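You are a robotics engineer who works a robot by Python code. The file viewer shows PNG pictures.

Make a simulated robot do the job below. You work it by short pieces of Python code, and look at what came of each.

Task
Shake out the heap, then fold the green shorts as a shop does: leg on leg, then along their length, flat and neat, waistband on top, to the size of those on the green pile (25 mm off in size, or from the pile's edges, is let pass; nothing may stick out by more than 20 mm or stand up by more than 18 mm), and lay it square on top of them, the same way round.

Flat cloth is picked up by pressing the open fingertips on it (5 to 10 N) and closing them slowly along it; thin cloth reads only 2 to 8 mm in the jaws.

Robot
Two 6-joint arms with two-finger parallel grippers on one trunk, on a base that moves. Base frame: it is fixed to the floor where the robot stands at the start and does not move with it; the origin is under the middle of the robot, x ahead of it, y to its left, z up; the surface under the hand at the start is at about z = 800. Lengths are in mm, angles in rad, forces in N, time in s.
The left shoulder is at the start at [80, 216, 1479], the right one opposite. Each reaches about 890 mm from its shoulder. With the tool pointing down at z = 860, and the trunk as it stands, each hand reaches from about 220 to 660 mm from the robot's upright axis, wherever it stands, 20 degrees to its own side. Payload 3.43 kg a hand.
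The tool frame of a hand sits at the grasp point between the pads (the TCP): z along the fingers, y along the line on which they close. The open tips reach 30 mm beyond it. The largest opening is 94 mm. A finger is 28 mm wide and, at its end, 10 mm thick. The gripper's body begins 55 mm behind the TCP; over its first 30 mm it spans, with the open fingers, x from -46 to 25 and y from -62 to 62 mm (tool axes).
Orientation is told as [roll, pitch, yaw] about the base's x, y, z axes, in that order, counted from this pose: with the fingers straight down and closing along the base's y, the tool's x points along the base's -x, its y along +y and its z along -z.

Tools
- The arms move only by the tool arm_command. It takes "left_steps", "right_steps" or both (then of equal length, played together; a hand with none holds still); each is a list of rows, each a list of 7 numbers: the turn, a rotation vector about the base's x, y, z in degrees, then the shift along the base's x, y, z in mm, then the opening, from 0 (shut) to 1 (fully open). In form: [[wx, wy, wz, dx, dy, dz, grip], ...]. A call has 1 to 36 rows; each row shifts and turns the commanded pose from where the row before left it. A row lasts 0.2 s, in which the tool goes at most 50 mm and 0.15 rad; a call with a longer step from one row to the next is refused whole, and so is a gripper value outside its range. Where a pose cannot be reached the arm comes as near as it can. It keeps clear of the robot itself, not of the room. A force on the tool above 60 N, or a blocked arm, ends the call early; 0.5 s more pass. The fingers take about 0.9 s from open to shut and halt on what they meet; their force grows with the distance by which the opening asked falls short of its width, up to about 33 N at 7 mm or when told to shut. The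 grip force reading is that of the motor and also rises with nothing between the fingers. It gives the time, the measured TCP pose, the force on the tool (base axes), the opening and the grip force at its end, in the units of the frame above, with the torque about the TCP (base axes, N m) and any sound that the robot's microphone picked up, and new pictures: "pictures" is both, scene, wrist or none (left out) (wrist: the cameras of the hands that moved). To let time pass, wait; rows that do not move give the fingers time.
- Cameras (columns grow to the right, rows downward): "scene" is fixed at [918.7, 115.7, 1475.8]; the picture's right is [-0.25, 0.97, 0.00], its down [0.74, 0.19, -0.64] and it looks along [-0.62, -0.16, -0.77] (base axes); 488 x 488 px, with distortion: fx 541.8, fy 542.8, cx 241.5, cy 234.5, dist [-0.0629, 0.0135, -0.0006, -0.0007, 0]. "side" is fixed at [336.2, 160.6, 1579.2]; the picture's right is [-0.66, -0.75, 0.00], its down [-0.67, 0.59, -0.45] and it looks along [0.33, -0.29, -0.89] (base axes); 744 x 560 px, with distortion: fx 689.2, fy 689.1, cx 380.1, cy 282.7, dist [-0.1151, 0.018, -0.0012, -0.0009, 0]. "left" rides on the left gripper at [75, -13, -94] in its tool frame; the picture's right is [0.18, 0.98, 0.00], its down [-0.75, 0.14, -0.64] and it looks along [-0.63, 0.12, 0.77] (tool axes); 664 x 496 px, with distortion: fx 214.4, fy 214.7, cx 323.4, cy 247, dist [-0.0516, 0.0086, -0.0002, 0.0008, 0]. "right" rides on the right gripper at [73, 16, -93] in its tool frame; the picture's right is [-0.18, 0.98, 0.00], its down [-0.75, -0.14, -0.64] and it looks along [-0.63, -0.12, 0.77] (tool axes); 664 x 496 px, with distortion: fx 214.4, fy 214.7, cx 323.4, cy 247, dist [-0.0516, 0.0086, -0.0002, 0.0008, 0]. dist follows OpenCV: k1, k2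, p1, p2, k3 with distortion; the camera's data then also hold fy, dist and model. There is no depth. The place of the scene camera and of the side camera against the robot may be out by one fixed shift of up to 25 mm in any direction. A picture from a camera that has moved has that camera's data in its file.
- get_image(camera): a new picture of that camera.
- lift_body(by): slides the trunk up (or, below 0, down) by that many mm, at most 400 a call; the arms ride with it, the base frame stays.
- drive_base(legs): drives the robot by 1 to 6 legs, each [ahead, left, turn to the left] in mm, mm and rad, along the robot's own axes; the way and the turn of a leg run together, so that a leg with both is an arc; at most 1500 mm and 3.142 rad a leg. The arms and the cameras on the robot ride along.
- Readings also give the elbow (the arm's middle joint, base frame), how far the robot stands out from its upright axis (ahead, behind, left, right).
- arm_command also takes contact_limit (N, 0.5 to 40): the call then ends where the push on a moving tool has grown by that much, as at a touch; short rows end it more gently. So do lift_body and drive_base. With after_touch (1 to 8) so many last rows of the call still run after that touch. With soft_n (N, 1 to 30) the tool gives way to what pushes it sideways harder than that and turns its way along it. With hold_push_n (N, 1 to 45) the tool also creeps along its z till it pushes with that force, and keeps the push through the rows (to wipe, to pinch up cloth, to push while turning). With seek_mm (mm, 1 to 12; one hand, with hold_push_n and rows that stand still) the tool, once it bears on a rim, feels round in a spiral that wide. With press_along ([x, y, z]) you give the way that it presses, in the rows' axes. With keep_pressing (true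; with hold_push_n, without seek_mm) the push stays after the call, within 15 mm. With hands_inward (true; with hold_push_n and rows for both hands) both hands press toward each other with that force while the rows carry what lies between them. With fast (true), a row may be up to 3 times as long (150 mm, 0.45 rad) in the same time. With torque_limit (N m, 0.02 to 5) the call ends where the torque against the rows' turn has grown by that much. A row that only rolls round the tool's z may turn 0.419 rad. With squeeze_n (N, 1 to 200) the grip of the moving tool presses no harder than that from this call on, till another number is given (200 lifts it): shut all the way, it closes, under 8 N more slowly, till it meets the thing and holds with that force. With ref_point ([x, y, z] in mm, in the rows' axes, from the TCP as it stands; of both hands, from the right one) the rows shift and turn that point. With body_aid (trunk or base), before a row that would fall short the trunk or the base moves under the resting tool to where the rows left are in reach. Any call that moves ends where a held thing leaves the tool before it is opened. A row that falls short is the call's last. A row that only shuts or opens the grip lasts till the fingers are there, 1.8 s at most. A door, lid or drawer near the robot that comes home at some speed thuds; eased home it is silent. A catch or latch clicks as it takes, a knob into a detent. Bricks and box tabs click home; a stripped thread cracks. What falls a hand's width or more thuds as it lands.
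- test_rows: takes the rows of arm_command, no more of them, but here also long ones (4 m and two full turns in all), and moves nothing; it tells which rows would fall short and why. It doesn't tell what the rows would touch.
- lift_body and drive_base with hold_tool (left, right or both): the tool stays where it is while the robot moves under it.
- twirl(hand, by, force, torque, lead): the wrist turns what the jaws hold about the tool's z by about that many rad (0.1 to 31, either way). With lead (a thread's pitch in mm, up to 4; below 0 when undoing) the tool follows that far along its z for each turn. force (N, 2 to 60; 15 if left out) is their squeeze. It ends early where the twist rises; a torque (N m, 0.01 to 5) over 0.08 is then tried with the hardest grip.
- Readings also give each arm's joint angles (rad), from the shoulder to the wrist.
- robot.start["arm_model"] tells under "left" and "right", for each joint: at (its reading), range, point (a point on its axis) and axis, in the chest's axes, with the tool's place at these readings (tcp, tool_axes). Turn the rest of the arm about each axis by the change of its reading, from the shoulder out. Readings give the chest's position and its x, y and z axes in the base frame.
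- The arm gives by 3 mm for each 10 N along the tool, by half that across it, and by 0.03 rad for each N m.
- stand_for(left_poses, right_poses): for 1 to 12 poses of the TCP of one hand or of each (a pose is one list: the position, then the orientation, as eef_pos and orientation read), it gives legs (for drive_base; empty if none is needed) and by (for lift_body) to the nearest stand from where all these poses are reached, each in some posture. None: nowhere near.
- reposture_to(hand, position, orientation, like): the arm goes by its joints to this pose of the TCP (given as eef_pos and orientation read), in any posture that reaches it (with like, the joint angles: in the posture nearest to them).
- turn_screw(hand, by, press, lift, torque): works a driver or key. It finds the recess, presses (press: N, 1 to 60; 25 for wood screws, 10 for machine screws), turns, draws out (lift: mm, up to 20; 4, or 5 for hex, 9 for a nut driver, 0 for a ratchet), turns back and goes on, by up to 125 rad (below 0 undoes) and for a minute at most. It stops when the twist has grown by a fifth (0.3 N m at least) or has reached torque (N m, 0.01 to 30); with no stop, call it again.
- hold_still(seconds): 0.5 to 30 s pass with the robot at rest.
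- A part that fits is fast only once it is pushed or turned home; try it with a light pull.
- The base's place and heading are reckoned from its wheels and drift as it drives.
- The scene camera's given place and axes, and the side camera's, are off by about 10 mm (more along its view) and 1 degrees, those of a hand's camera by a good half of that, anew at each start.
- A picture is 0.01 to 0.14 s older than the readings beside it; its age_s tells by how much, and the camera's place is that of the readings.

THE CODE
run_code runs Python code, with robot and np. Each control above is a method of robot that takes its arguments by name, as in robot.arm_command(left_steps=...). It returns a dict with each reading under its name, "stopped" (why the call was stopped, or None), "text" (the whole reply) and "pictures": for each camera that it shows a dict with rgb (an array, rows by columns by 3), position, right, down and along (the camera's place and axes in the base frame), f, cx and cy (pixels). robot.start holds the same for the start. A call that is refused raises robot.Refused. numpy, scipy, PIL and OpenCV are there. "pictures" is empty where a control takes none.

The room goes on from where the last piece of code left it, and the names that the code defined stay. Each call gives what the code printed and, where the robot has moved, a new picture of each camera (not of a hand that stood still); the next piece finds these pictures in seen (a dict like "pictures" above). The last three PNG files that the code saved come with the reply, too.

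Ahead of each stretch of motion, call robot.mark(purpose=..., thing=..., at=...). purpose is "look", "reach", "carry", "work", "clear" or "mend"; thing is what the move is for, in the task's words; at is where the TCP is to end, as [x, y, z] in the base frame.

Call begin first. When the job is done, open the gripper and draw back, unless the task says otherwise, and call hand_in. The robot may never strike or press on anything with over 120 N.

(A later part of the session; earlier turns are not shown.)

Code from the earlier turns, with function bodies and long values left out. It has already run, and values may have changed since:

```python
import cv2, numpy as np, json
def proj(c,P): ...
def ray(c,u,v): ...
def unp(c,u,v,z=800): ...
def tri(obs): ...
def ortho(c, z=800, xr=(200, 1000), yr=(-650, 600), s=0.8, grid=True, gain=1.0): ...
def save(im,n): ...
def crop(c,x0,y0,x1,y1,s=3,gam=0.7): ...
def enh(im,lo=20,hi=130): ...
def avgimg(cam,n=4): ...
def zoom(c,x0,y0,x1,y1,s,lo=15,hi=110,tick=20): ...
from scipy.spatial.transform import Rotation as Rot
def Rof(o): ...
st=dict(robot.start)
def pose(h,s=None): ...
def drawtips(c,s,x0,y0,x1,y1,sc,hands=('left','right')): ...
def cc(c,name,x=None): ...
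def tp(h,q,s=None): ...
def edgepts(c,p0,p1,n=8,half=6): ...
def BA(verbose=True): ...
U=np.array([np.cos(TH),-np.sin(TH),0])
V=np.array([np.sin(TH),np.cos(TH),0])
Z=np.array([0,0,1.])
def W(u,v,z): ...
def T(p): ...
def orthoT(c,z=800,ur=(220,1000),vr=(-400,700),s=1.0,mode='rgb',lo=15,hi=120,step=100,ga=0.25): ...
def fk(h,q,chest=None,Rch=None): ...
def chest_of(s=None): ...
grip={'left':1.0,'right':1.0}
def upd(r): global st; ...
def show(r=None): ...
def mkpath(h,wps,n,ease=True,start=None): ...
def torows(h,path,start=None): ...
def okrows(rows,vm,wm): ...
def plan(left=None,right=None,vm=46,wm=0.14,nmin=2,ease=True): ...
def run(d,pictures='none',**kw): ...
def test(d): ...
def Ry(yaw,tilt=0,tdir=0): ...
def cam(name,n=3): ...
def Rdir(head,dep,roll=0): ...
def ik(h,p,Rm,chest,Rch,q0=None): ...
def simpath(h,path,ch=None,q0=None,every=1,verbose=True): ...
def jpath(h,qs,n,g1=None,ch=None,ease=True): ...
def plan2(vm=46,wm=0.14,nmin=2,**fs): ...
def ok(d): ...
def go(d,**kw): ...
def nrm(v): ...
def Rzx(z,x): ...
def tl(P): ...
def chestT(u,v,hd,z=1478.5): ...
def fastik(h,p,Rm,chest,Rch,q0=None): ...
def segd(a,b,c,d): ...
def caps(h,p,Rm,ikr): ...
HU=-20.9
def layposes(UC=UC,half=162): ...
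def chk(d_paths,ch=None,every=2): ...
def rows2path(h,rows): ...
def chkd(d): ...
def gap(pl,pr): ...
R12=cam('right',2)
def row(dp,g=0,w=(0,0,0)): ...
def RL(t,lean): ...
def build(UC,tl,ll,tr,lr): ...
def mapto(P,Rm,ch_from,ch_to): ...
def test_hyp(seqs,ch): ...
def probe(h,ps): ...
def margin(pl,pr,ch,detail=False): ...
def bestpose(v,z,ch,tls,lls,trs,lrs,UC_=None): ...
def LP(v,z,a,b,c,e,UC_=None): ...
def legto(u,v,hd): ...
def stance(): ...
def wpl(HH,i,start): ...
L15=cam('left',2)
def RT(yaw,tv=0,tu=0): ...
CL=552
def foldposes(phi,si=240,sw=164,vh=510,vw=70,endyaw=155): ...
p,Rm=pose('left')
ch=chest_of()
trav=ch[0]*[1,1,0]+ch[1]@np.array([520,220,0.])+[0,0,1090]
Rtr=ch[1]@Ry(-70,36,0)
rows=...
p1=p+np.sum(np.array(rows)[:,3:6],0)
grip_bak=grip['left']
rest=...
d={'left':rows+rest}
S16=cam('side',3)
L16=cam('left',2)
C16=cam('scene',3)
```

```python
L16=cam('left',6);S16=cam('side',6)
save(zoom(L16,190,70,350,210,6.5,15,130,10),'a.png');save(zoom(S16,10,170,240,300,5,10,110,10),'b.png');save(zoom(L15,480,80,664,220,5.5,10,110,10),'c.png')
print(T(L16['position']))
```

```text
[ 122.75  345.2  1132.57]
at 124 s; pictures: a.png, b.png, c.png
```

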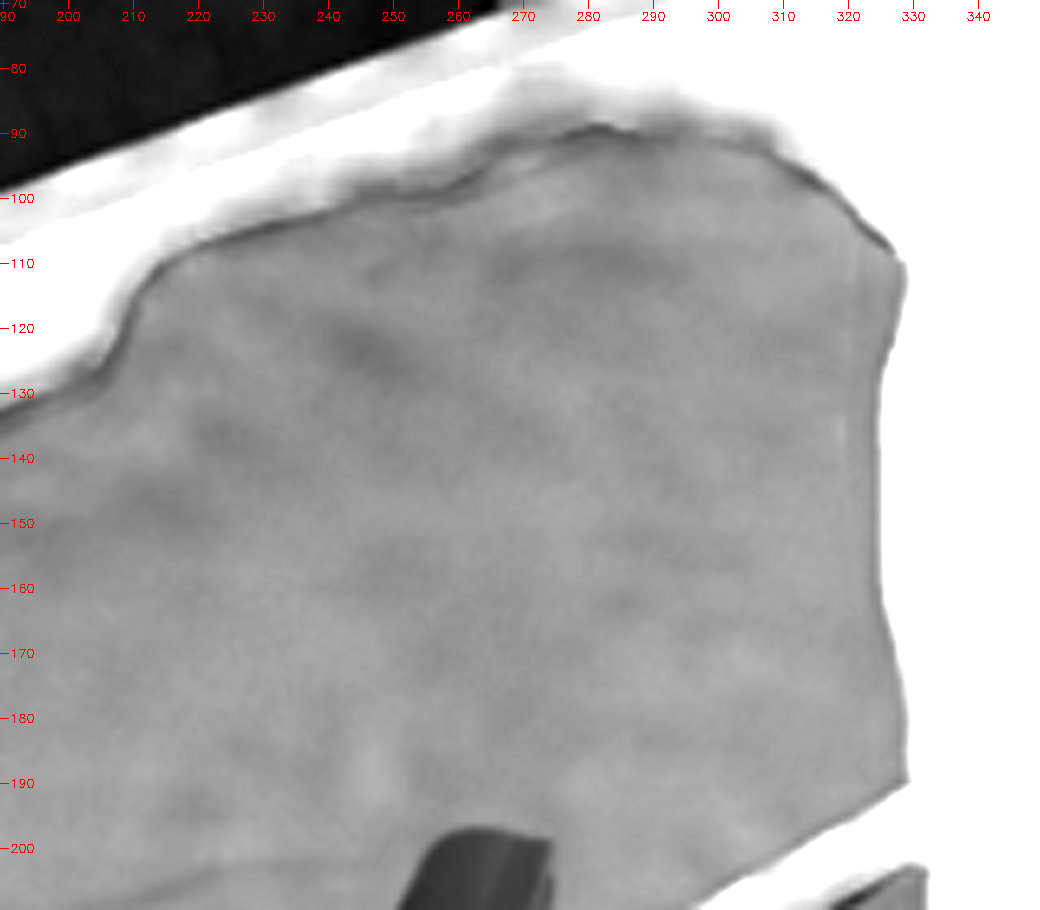

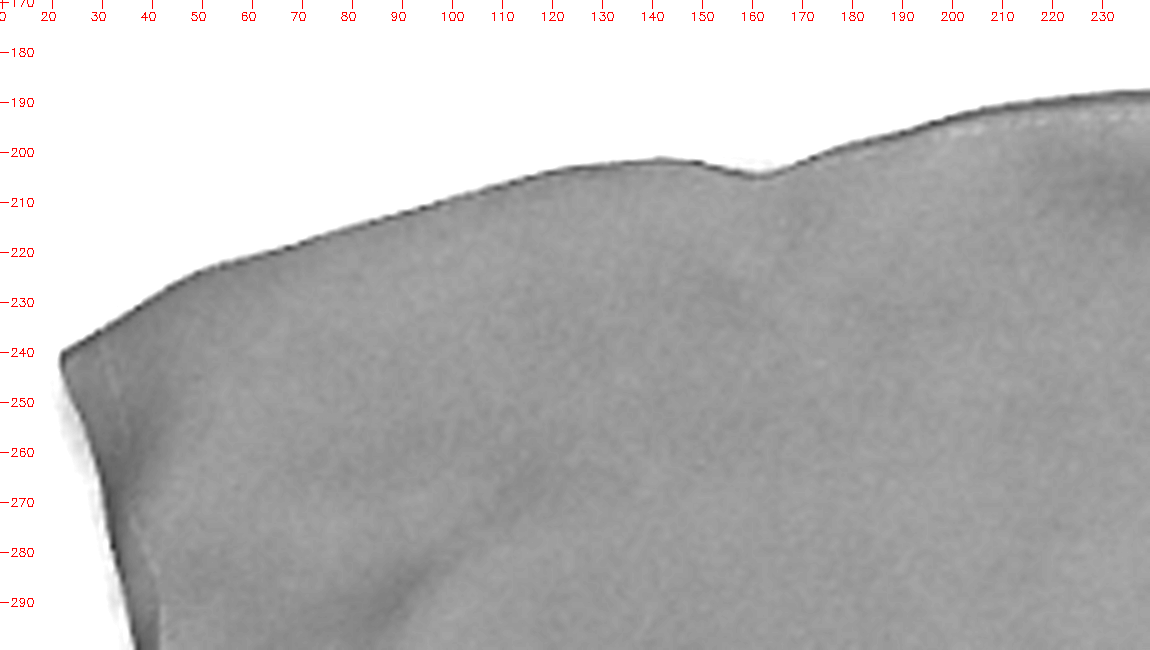

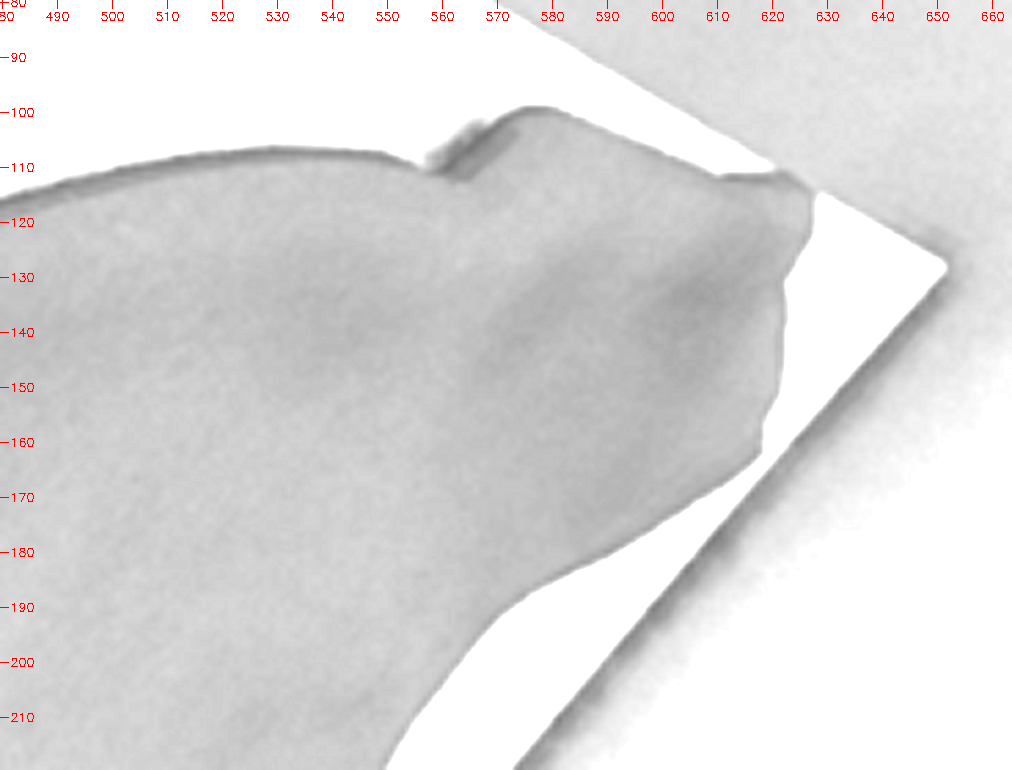

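```python
robot.mark(purpose='reach',thing='tucked outer hem corner of the near leg of the green shorts',at=W(262,505,868).tolist())
r=upd(robot.lift_body(by=-125,hold_tool='right')); show(r)
Rl=RT(0,12,40); tg=W(255,500,880)
print(T(tg+Rl@np.array([75,-13,-94])),margin((tg,Rl),pose('right'),chest_of(),True))
d=plan(left=[(1,tg,Rl,0.55)],vm=40); chkd(d)
r=go(d)
L17=cam('left',5)
save(zoom(L17,130,20,520,260,2.9,10,130,20),'a.png')
```

```text
left W [332.  253.7 964.5] T [219.7 355.4 964.5] o [ 0.6  -0.21 -0.79] F [-1.6, 0.2, 1.7] w 46.8 gf 0.0 q [ 0.02  0.04  0.    2.23  0.02 -1.65 -1.24]
right W [ 694.2 -191.2  847.1] T [716.7  69.  847.1] o [ 0.49 -0.14 -0.36] F [-3.7, 1.3, -0.1] w 6.2 gf 7.3 q [ 0.36  0.38  0.    1.42  0.37 -1.44  0.48]
base [-19.7, -188.3, 0.495] chest [-18.5, -188.8, 1314.1] t 126.6
[140.18 467.74 900.16] (np.float64(84.99360825362146), {'lefttab': 85, 'leftwall': 119, 'rightj5': 109, 'righttab': 88})
worst (np.float64(52.54056078056419), 0, {'leftj5': 73, 'lefttab': 53, 'leftcol0': 69, 'righttab': 88})
6 rows: every row is in reach
left W [417.7 376.5 878.9] T [255.9 500.7 878.9] o [ 0.21 -0.7  -0.37] F [-1.2, -0.5, 1.2] w 50.8 gf 0.0 q [ 0.3   0.36  0.    1.47  0.53 -1.33 -1.09]
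right W [ 694.3 -191.1  846.6] T [716.8  69.2 846.6] o [ 0.49 -0.14 -0.36] F [-3.9, 1.6, -0.8] w 6.2 gf 6.8 q [ 0.36  0.38  0.    1.42  0.37 -1.44  0.48]
base [-19.7, -188.3, 0.495] chest [-18.4, -188.7, 1314.4] t 128.8
at 129 s; pictures: scene, left, side, a.png
```

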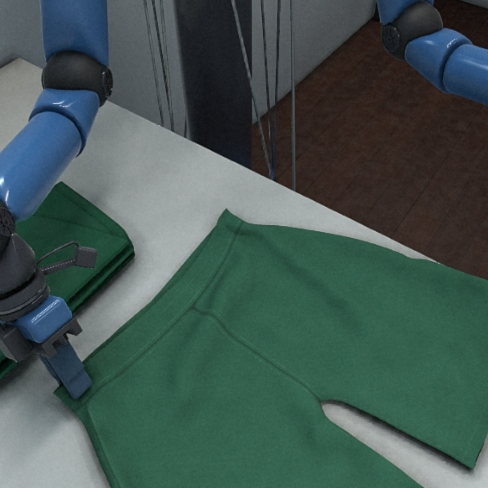

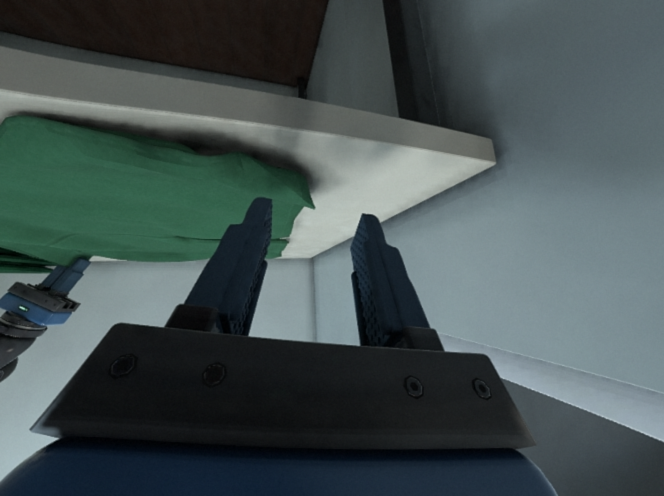

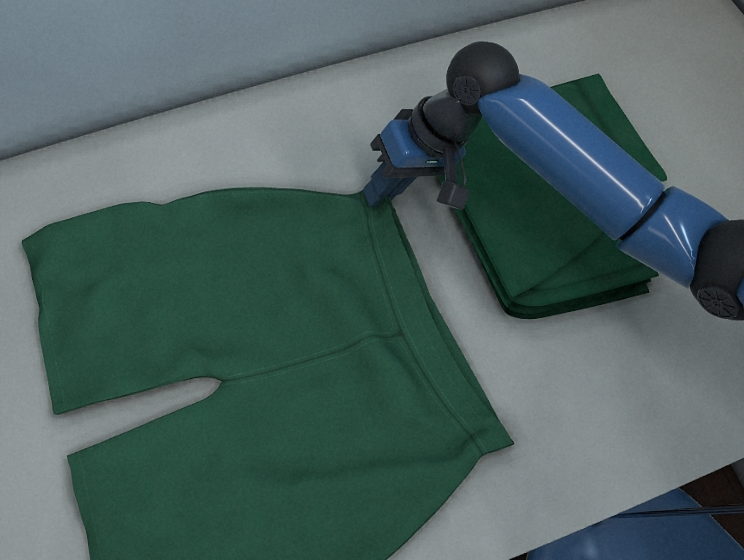

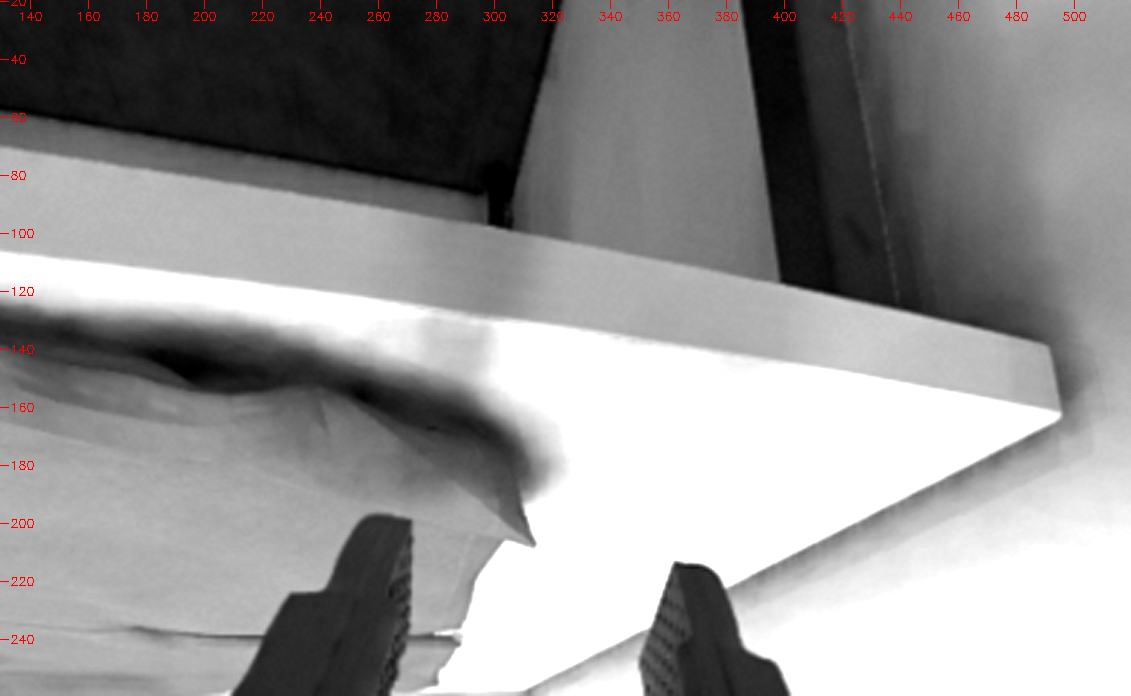

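```python
L17=cam('left',8)
im=crop(L17,0,85,340,260,3.6,1); g=enh(im,15,100)[::-1,::-1]
save(np.ascontiguousarray(g),'a.png')
for a,b in [((314,207),(328,110)),((240,154),(283,90)),((10,116),(214,110))]:
    P,e=tri([(L17,*a),(L16,*b)]);print(T(P).round(),np.round(e,1))
save(orthoT(L17,803,(240,440),(300,580),4,'enh',10,110,step=50),'b.png')
save(zoom(R12,0,130,300,260,3.5,10,130),'c.png')
```

```text
[324. 519. 827.] [0.2 0.2]
[284. 461. 807.] [2.6 2.6]
[274. 358. 805.] [0.4 0.4]
at 129 s; pictures: a.png, b.png, c.png
```

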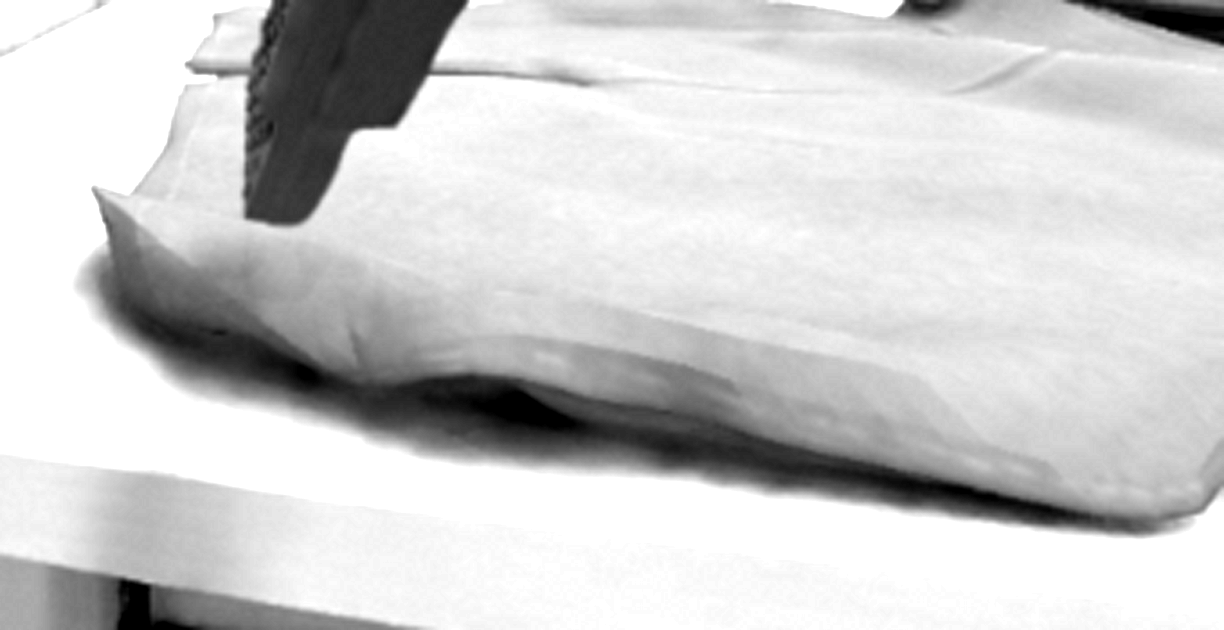

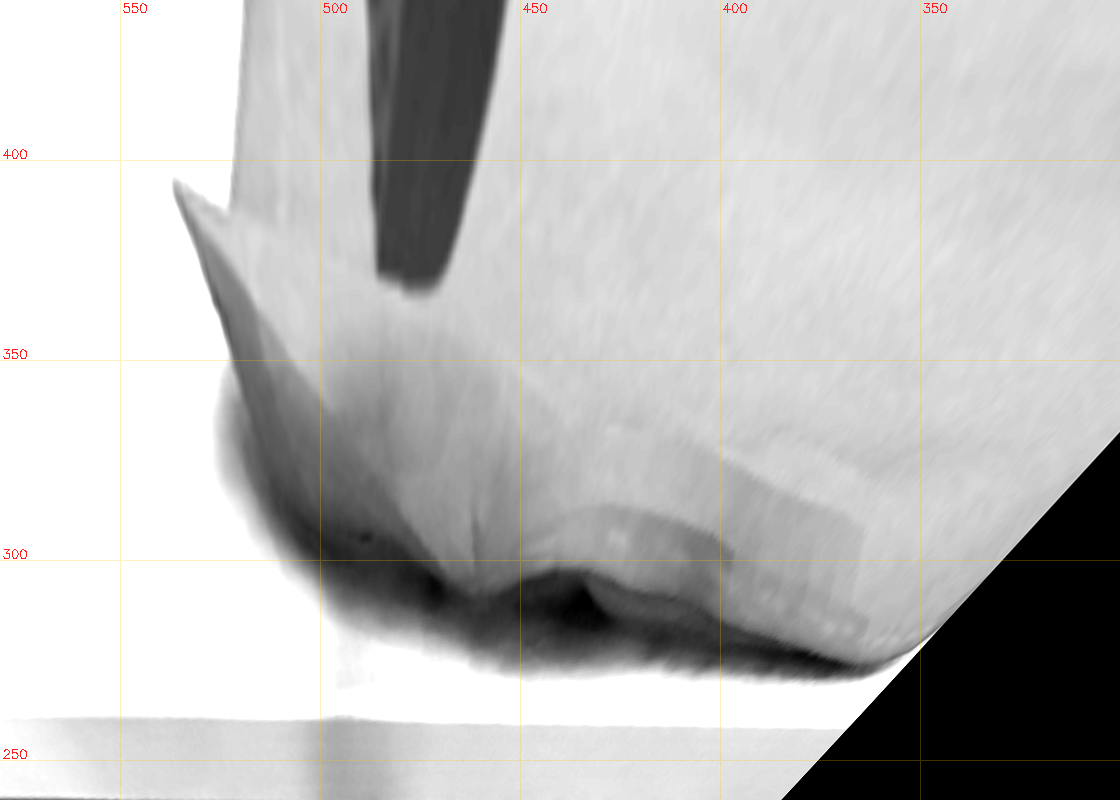

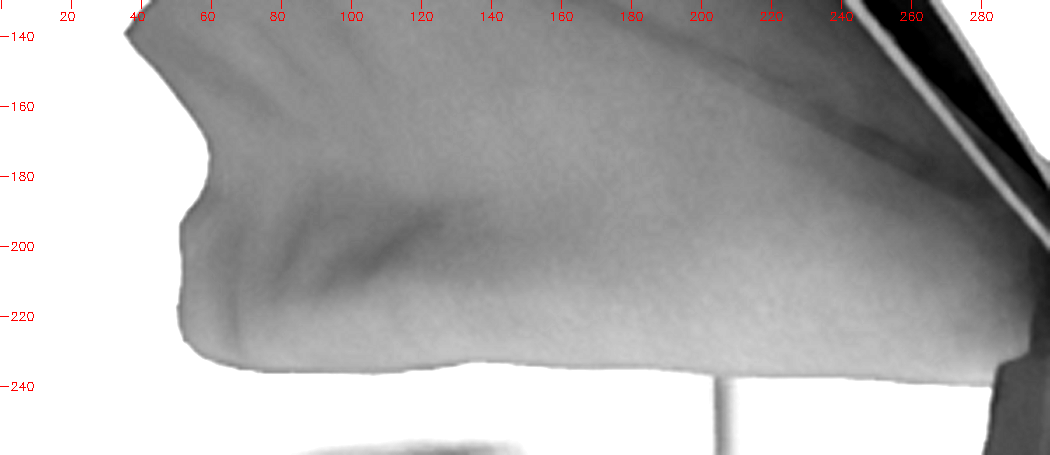

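```python
def RD(yaw,tilt,hd): return Ry(HU+yaw,tilt,HU+hd)
Rl=RD(-55,28,-55); tip=W(338,497,848); tg=tip-30*Rl[:,2]
print(T(tg+Rl@np.array([75,-13,-94])),T(tg-205*Rl[:,2]),margin((tg,Rl),pose('right'),chest_of(),True))
robot.mark(purpose='mend',thing='tucked outer hem corner of the near leg of the green shorts',at=tg.tolist())
d=plan(left=[(1,tg,Rl,0.5)],vm=40); chkd(d)
r=go(d)
L18=cam('left',8)
save(np.ascontiguousarray(enh(crop(L18,180,80,440,280,4.4,1),10,110)[::-1,::-1]),'a.png')
```

```text
[255.98 591.48 922.28] [ 274.72  587.37 1055.49] (-999, {'left': 'reach'})
worst (-999, 8, {'left': 'reach'})
11 rows: left hand would fall short: row 10, 11 (row 10: the arm is stretched; short by 6.0 mm and 0.07 rad; the last pose is in reach with the trunk moved by -100.0 mm; with body_aid the robot looks for a place from which the rows are in reach)
NOT RUN
at 129 s; pictures: scene, side, a.png
```

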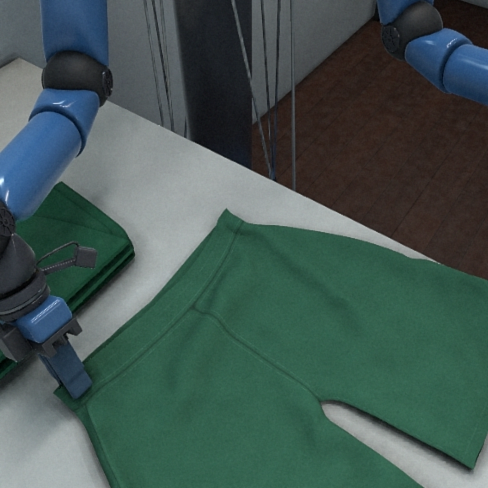

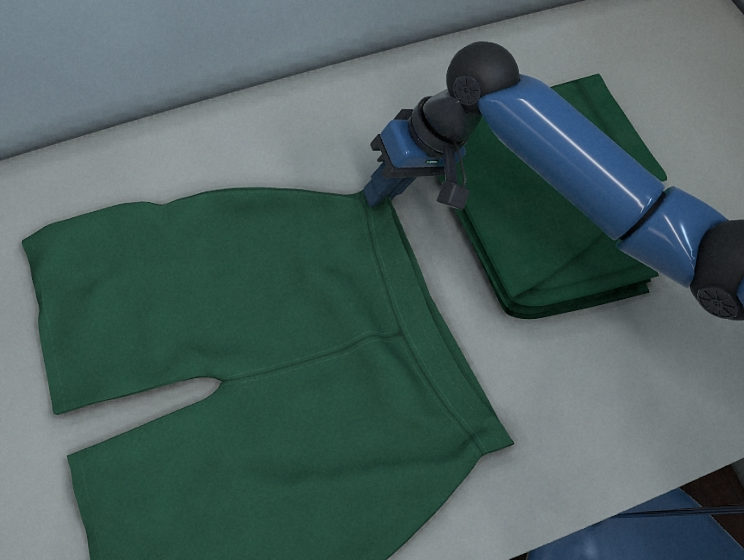

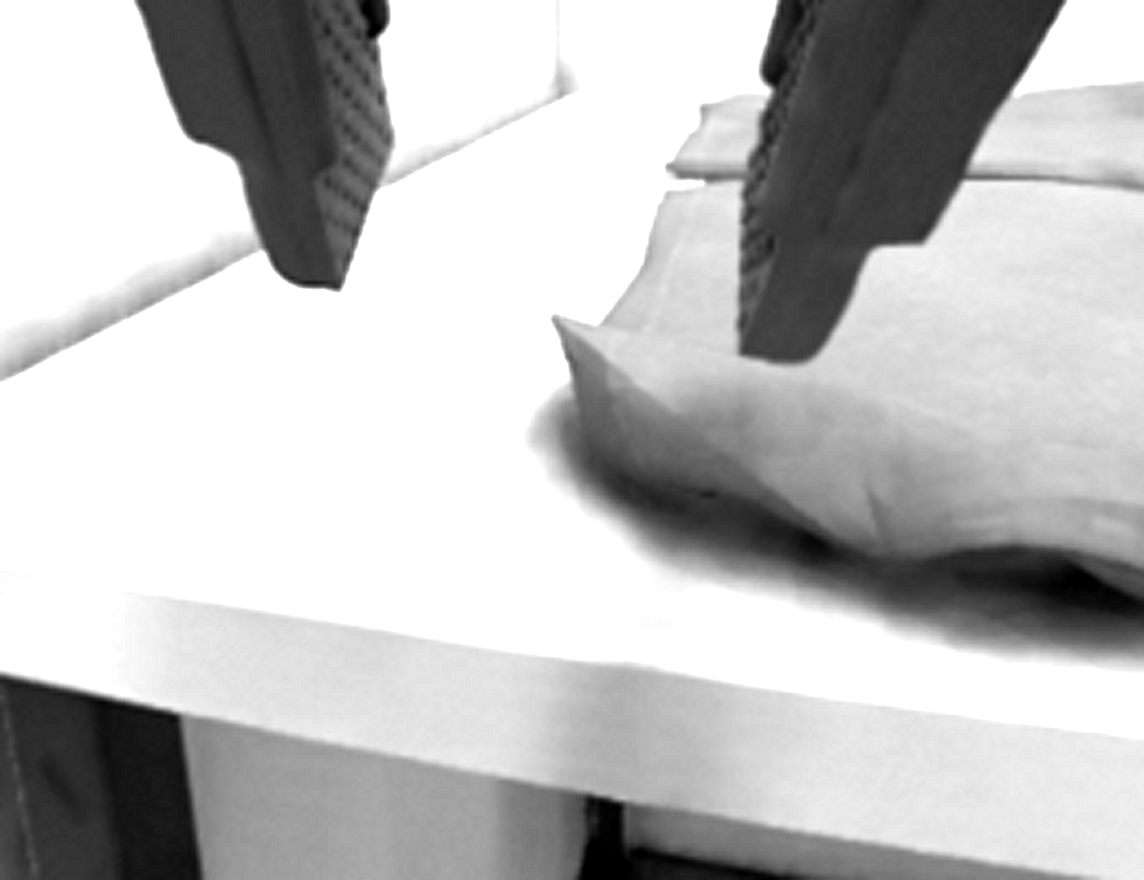

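```python
for s_ in [(20,-50,32,1314),(-10,90,15,1314)]:
    print(margin(pose('left'),pose('right'),chestT(*s_),True),margin((tg,Rl),pose('right'),chestT(*s_),True))
lg=legto(-20,70,17);print(lg)
r=upd(robot.drive_base(legs=[lg],hold_tool='both')); show(r); print(stance())
d=plan(left=[(1,tg,Rl,0.5)],vm=40); chkd(d)
r=go(d)
L18=cam('left',8)
save(np.ascontiguousarray(enh(crop(L18,180,80,440,280,4.4,1),10,110)[::-1,::-1]),'a.png')
```

```text
(np.float64(46.774576854949004), {'lefttab': 47, 'leftcol0': 47}) (np.float64(3.9352010573570784), {'leftj5': 4, 'leftwall': 36})
(np.float64(-51.267921930871665), {'leftcol0': -51}) (np.float64(-9.980531214698125), {'leftj5': -10})
[79.91676895908434, 253.66310110567318, -0.5680370684131335]
left W [414.9 379.  878.7] T [252.4 502.1 878.7] o [ 0.21 -0.7  -0.35] F [1.3, 0.1, 0.8] w 50.8 gf 0.0 q [ 0.52 -0.24  0.    2.17  0.4  -1.33 -0.82]
right W [ 698.4 -184.8  846.4] T [718.4  76.5 846.4] o [ 0.49 -0.14 -0.35] F [-0.9, 1.7, -1.2] w 6.2 gf 7.0 q [ 0.19  0.64  0.    0.98  0.46 -1.4   0.15]
base [-11.0, 24.9, 0.052] chest [-8.8, 23.0, 1314.4] t 133.6
(array([ -16.4,   18.3, 1314.4]), np.float64(23.77))
worst (np.float64(-0.9803339898502639), 10, {'leftj5': -1, 'leftwall': 36})
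11 rows: every row is in reach
left W [489.7 357.3 875.6] T [330.  508.5 875.6] o [-0.   -0.49 -1.32] F [-2.5, 0.5, -1.1] w 46.8 gf 0.1 q [ 0.42  0.31  0.    1.61  0.52 -1.99 -1.6 ]
right W [ 698.1 -185.   846.4] T [718.2  76.2 846.4] o [ 0.49 -0.14 -0.35] F [-0.7, 1.1, -0.2] w 6.2 gf 6.8 q [ 0.19  0.64  0.    0.98  0.46 -1.4   0.15]
base [-11.0, 24.8, 0.052] chest [-9.2, 22.7, 1314.4] t 136.2
at 136 s; pictures: scene, right, left, side, a.png
```

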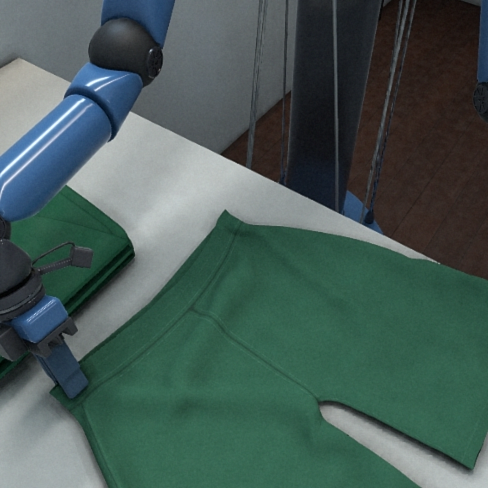

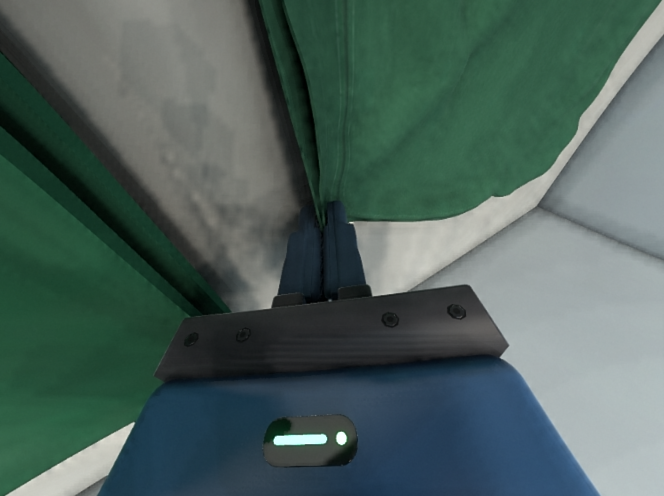

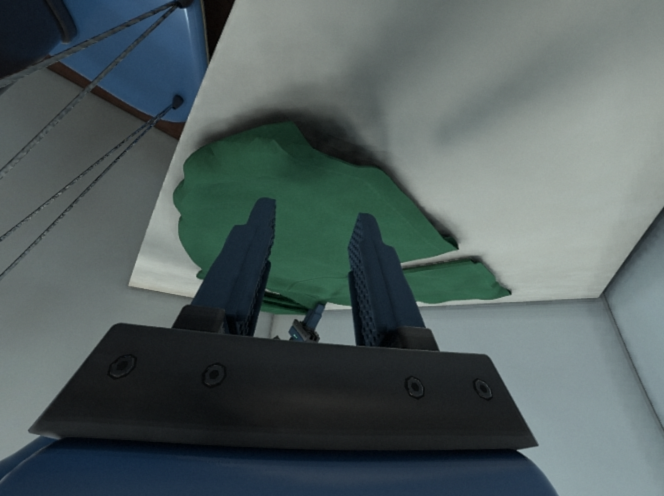

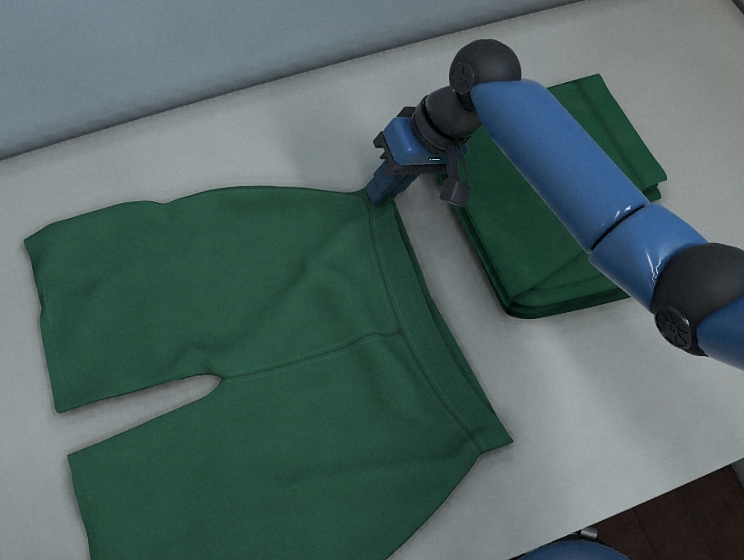

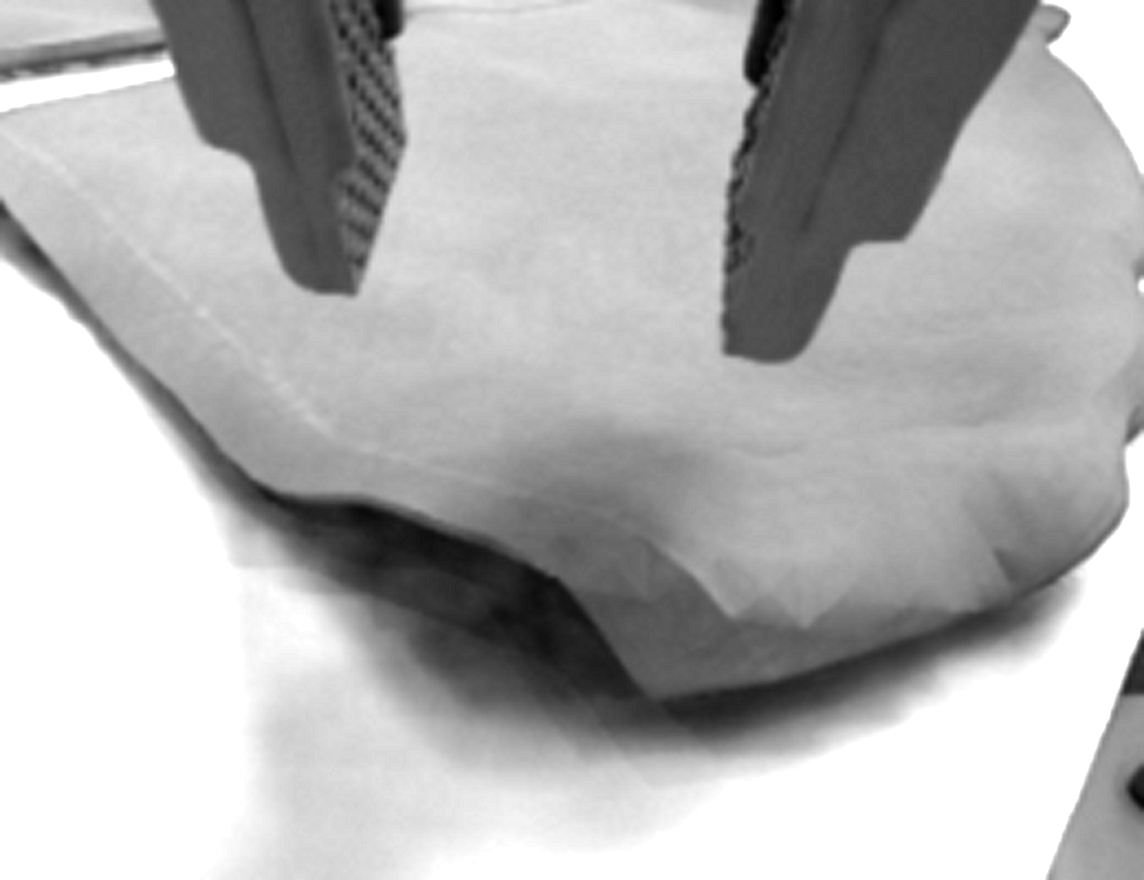

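```python
def favg(name,n):
    L_=[robot.get_image(camera=name) for i in range(n)]
    L_=[l['pictures'][name] if 'pictures' in l else l for l in L_]
    return np.mean([l['rgb'].astype(np.float32) for l in L_],0)
F=favg('left',12)
def fz(F,x0,y0,x1,y1,s,gam=0.5,mx=130,flip=False):
    im=cv2.resize(F[y0:y1,x0:x1],None,fx=s,fy=s,interpolation=cv2.INTER_CUBIC)
    im=(np.clip(im/mx,0,1)**gam*255).astype(np.uint8)
    return np.ascontiguousarray(im[::-1,::-1] if flip else im)
save(fz(F,200,95,420,215,5.5,0.6,110,True),'a.png')
print(r['text'][:300])
for p_ in [(292,122),(313,149),(378,168),(357,166),(257,138),(214,147)]: print(p_,[T(unp(L18,*p_,z)).round()[:2].tolist() for z in (802,815,827)])
```

```text
clock: 136.2
left_eef_pos: [489.7, 357.3, 875.6]
left_orientation: [-0.004, -0.489, -1.325]
left_force: [-2.5, 0.5, -1.1]
left_ft_torque: [-0.22, -0.21, -0.01]
left_gripper_width: 46.8
left_grasp_force: 0.1
left_joint angles: [0.424, 0.314, 0.0, 1.613, 0.524, -1.993, -1.597]
left_elbow: [190.0, 309.
(292, 122) [[303.0, 510.0], [299.0, 519.0], [295.0, 528.0]]
(313, 149) [[324.0, 504.0], [317.0, 514.0], [310.0, 523.0]]
(378, 168) [[365.0, 525.0], [353.0, 533.0], [342.0, 540.0]]
(357, 166) [[354.0, 516.0], [343.0, 524.0], [333.0, 532.0]]
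(257, 138) [[295.0, 485.0], [291.0, 497.0], [288.0, 509.0]]
(214, 147) [[278.0, 457.0], [276.0, 472.0], [275.0, 487.0]]
at 136 s; pictures: a.png
```

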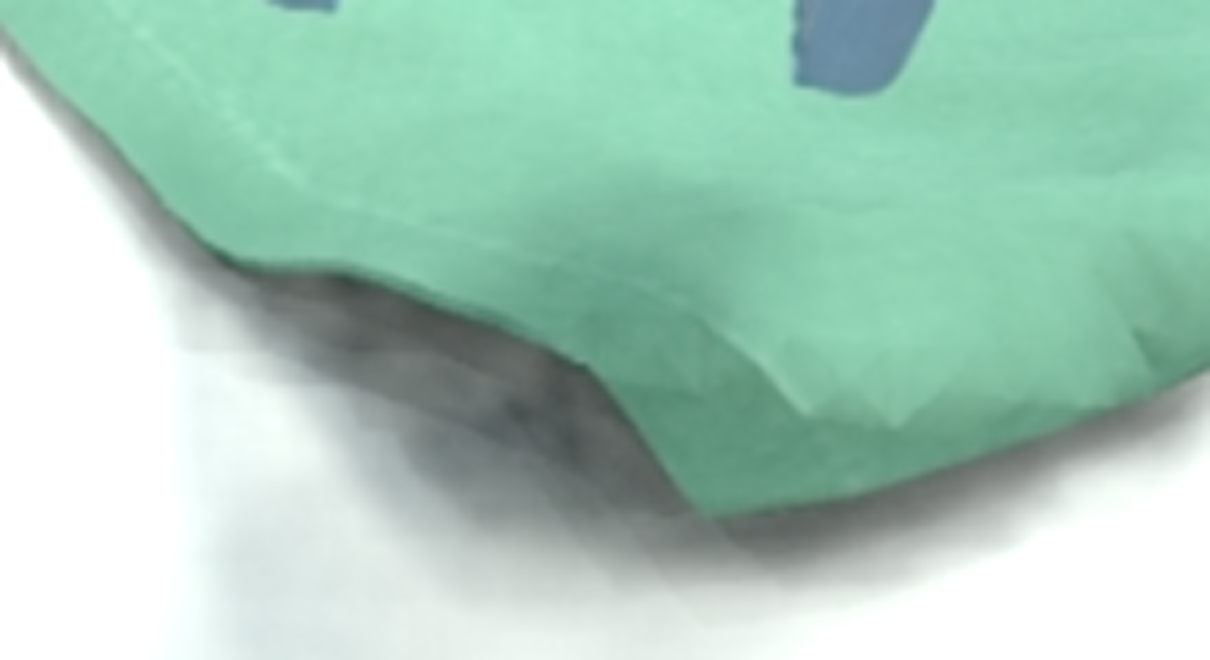

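```python
Rl=RD(-32,8,-32)
def tipT(u,v,z,Rm): return W(u,v,z)-30*Rm[:,2]
robot.mark(purpose='mend',thing='smooth the cupped hem corner of the green shorts',at=tipT(308,507,804,Rl).tolist())
d=plan(left=[(0.6,tipT(320,503,834,Rl),Rl,0.1),(1,tipT(331,498,809,Rl),Rl,0.1)],vm=14); chkd(d)
r=go(d)
if r and not r['stopped']:
    dv=(-22*U+9*V)/5
    r=run({'left':[row(0*Z,0.1)]*2+[row(dv,0.1)]*5+[row(0*Z,0.1)]},hold_push_n=5)
    L19=cam('left',4)
    save(np.ascontiguousarray(enh(crop(L19,180,60,440,280,4,1),10,110)[::-1,::-1]),'a.png')
```

```text
worst (np.float64(-1.399537089395082), 0, {'leftj5': -1})
9 rows: every row is in reach
left W [483.9 350.9 837.5] T [326.9 500.4 837.5] o [ 0.01 -0.14 -0.92] F [-1.2, 0.5, 1.5] w 9.6 gf 0.0 q [ 0.26  0.22  0.    1.69  0.13 -1.86 -1.19]
right W [ 698.  -185.   846.5] T [718.1  76.2 846.5] o [ 0.49 -0.14 -0.35] F [-1.0, 2.5, 0.0] w 6.2 gf 7.1 q [ 0.19  0.64  0.    0.98  0.46 -1.4   0.15]
base [-11.0, 24.8, 0.052] chest [-9.4, 22.7, 1314.4] t 138.6
left W [468.1 364.8 834.1] T [307.2 507.8 834.1] o [ 0.01 -0.14 -0.92] F [2.2, -1.1, 5.8] w 9.6 gf 0.1 q [ 0.31  0.19  0.    1.72  0.14 -1.86 -1.24]
right W [ 697.8 -185.5  846.6] T [718.1  75.6 846.6] o [ 0.49 -0.14 -0.35] F [-1.4, 0.9, 0.0] w 6.2 gf 6.7 q [ 0.19  0.64  0.    0.98  0.46 -1.4   0.15]
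base [-11.0, 24.7, 0.052] chest [-9.7, 22.0, 1314.5] t 140.4
at 140 s; pictures: scene, left, side, a.png
```

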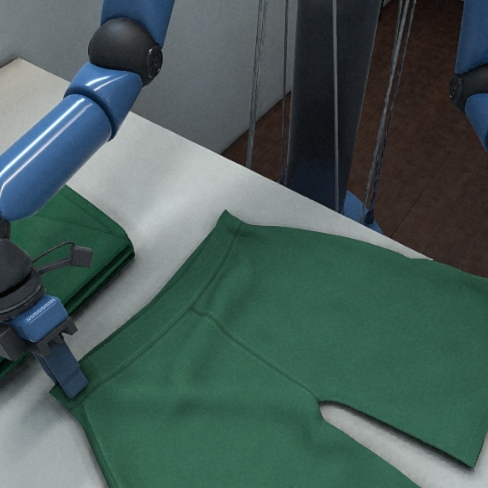

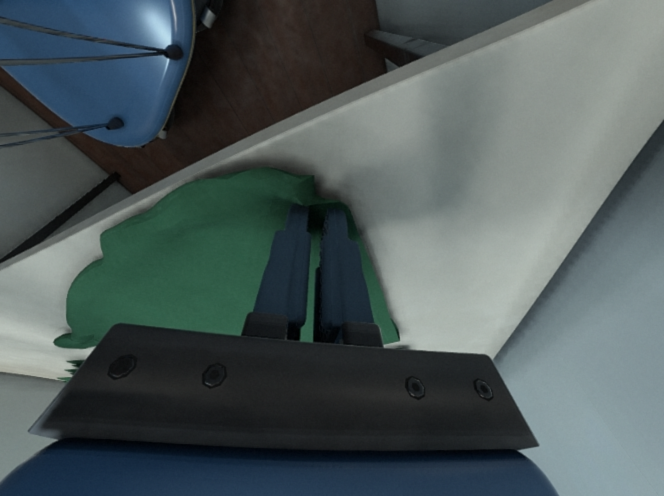

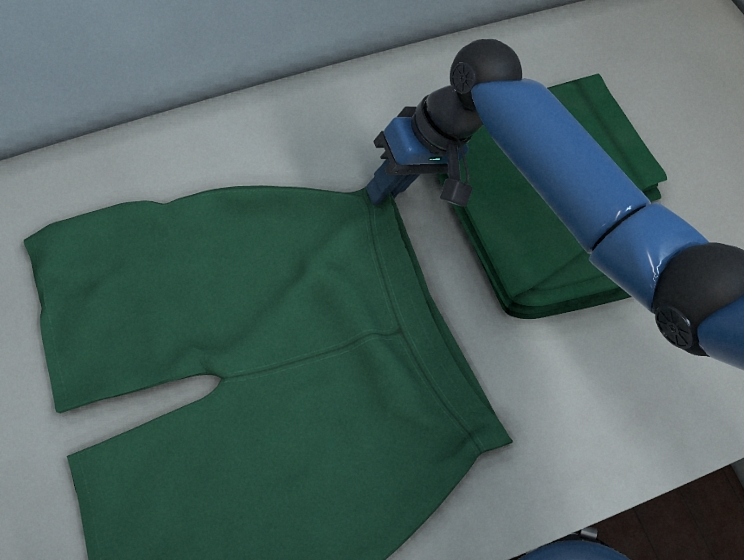

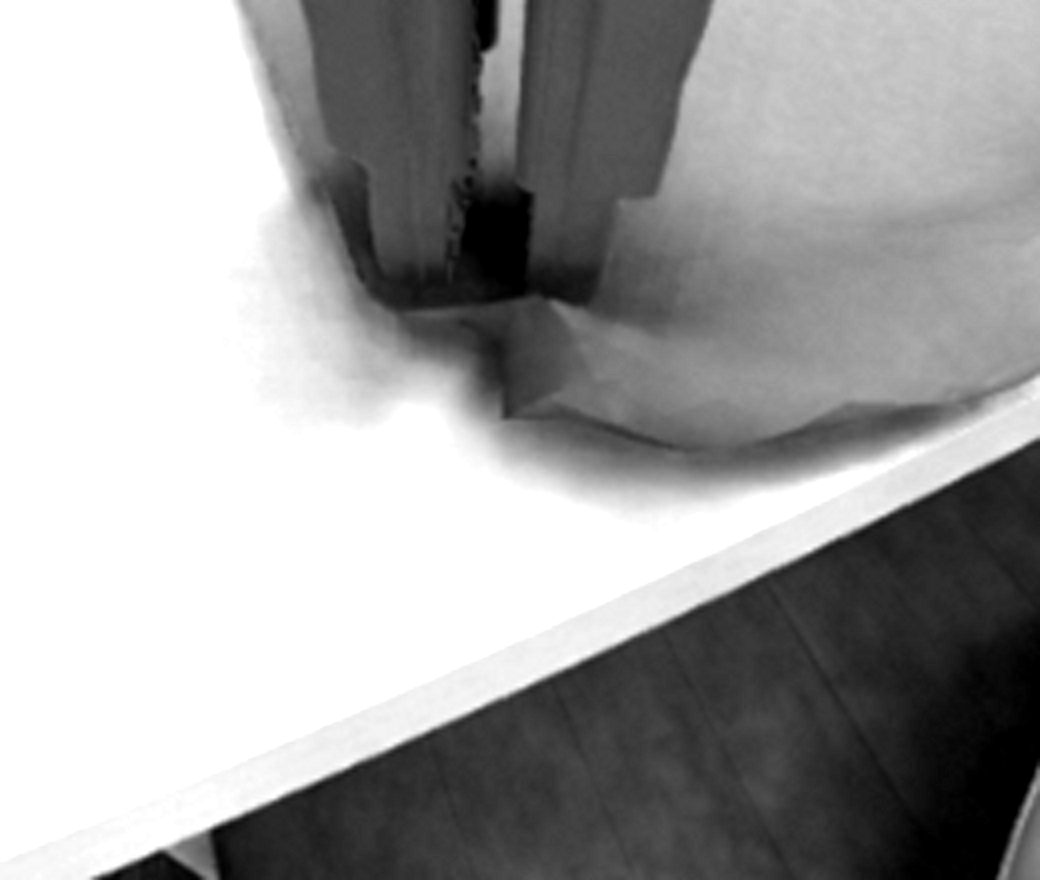

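```python
p,Rm=pose('left'); Rl=RD(-55,14,20); tg=W(350,470,905)
robot.mark(purpose='clear',thing='hem corner of the green shorts',at=tg.tolist())
d=plan(left=[(0.35,p+30*Z,None,0.1),(1,tg,Rl,0.45)],vm=35); chkd(d)
r=go(d)
L20=cam('left',6);st20=dict(st)
save(np.ascontiguousarray(enh(crop(L20,170,20,450,240,4,1),10,110)[::-1,::-1]),'a.png')
save(orthoT(L20,803,(240,440),(300,580),4,'enh',10,110,step=50),'b.png')
```

```text
worst (np.float64(6.622731015316212), 2, {'leftj5': 7})
7 rows: every row is in reach
left W [493.7 315.  902. ] T [348.8 470.4 902. ] o [ 0.23 -0.06 -1.33] F [-2.2, 2.0, -0.8] w 42.8 gf 0.1 q [ 0.14  0.18  0.    1.94  0.04 -1.89 -1.49]
right W [ 698.2 -185.1  846.5] T [718.3  76.2 846.5] o [ 0.49 -0.14 -0.35] F [-1.0, 1.2, -0.1] w 6.2 gf 7.0 q [ 0.19  0.64  0.    0.98  0.46 -1.4   0.15]
base [-11.0, 24.7, 0.052] chest [-9.2, 22.4, 1314.4] t 142.2
at 142 s; pictures: scene, left, side, a.png, b.png
```

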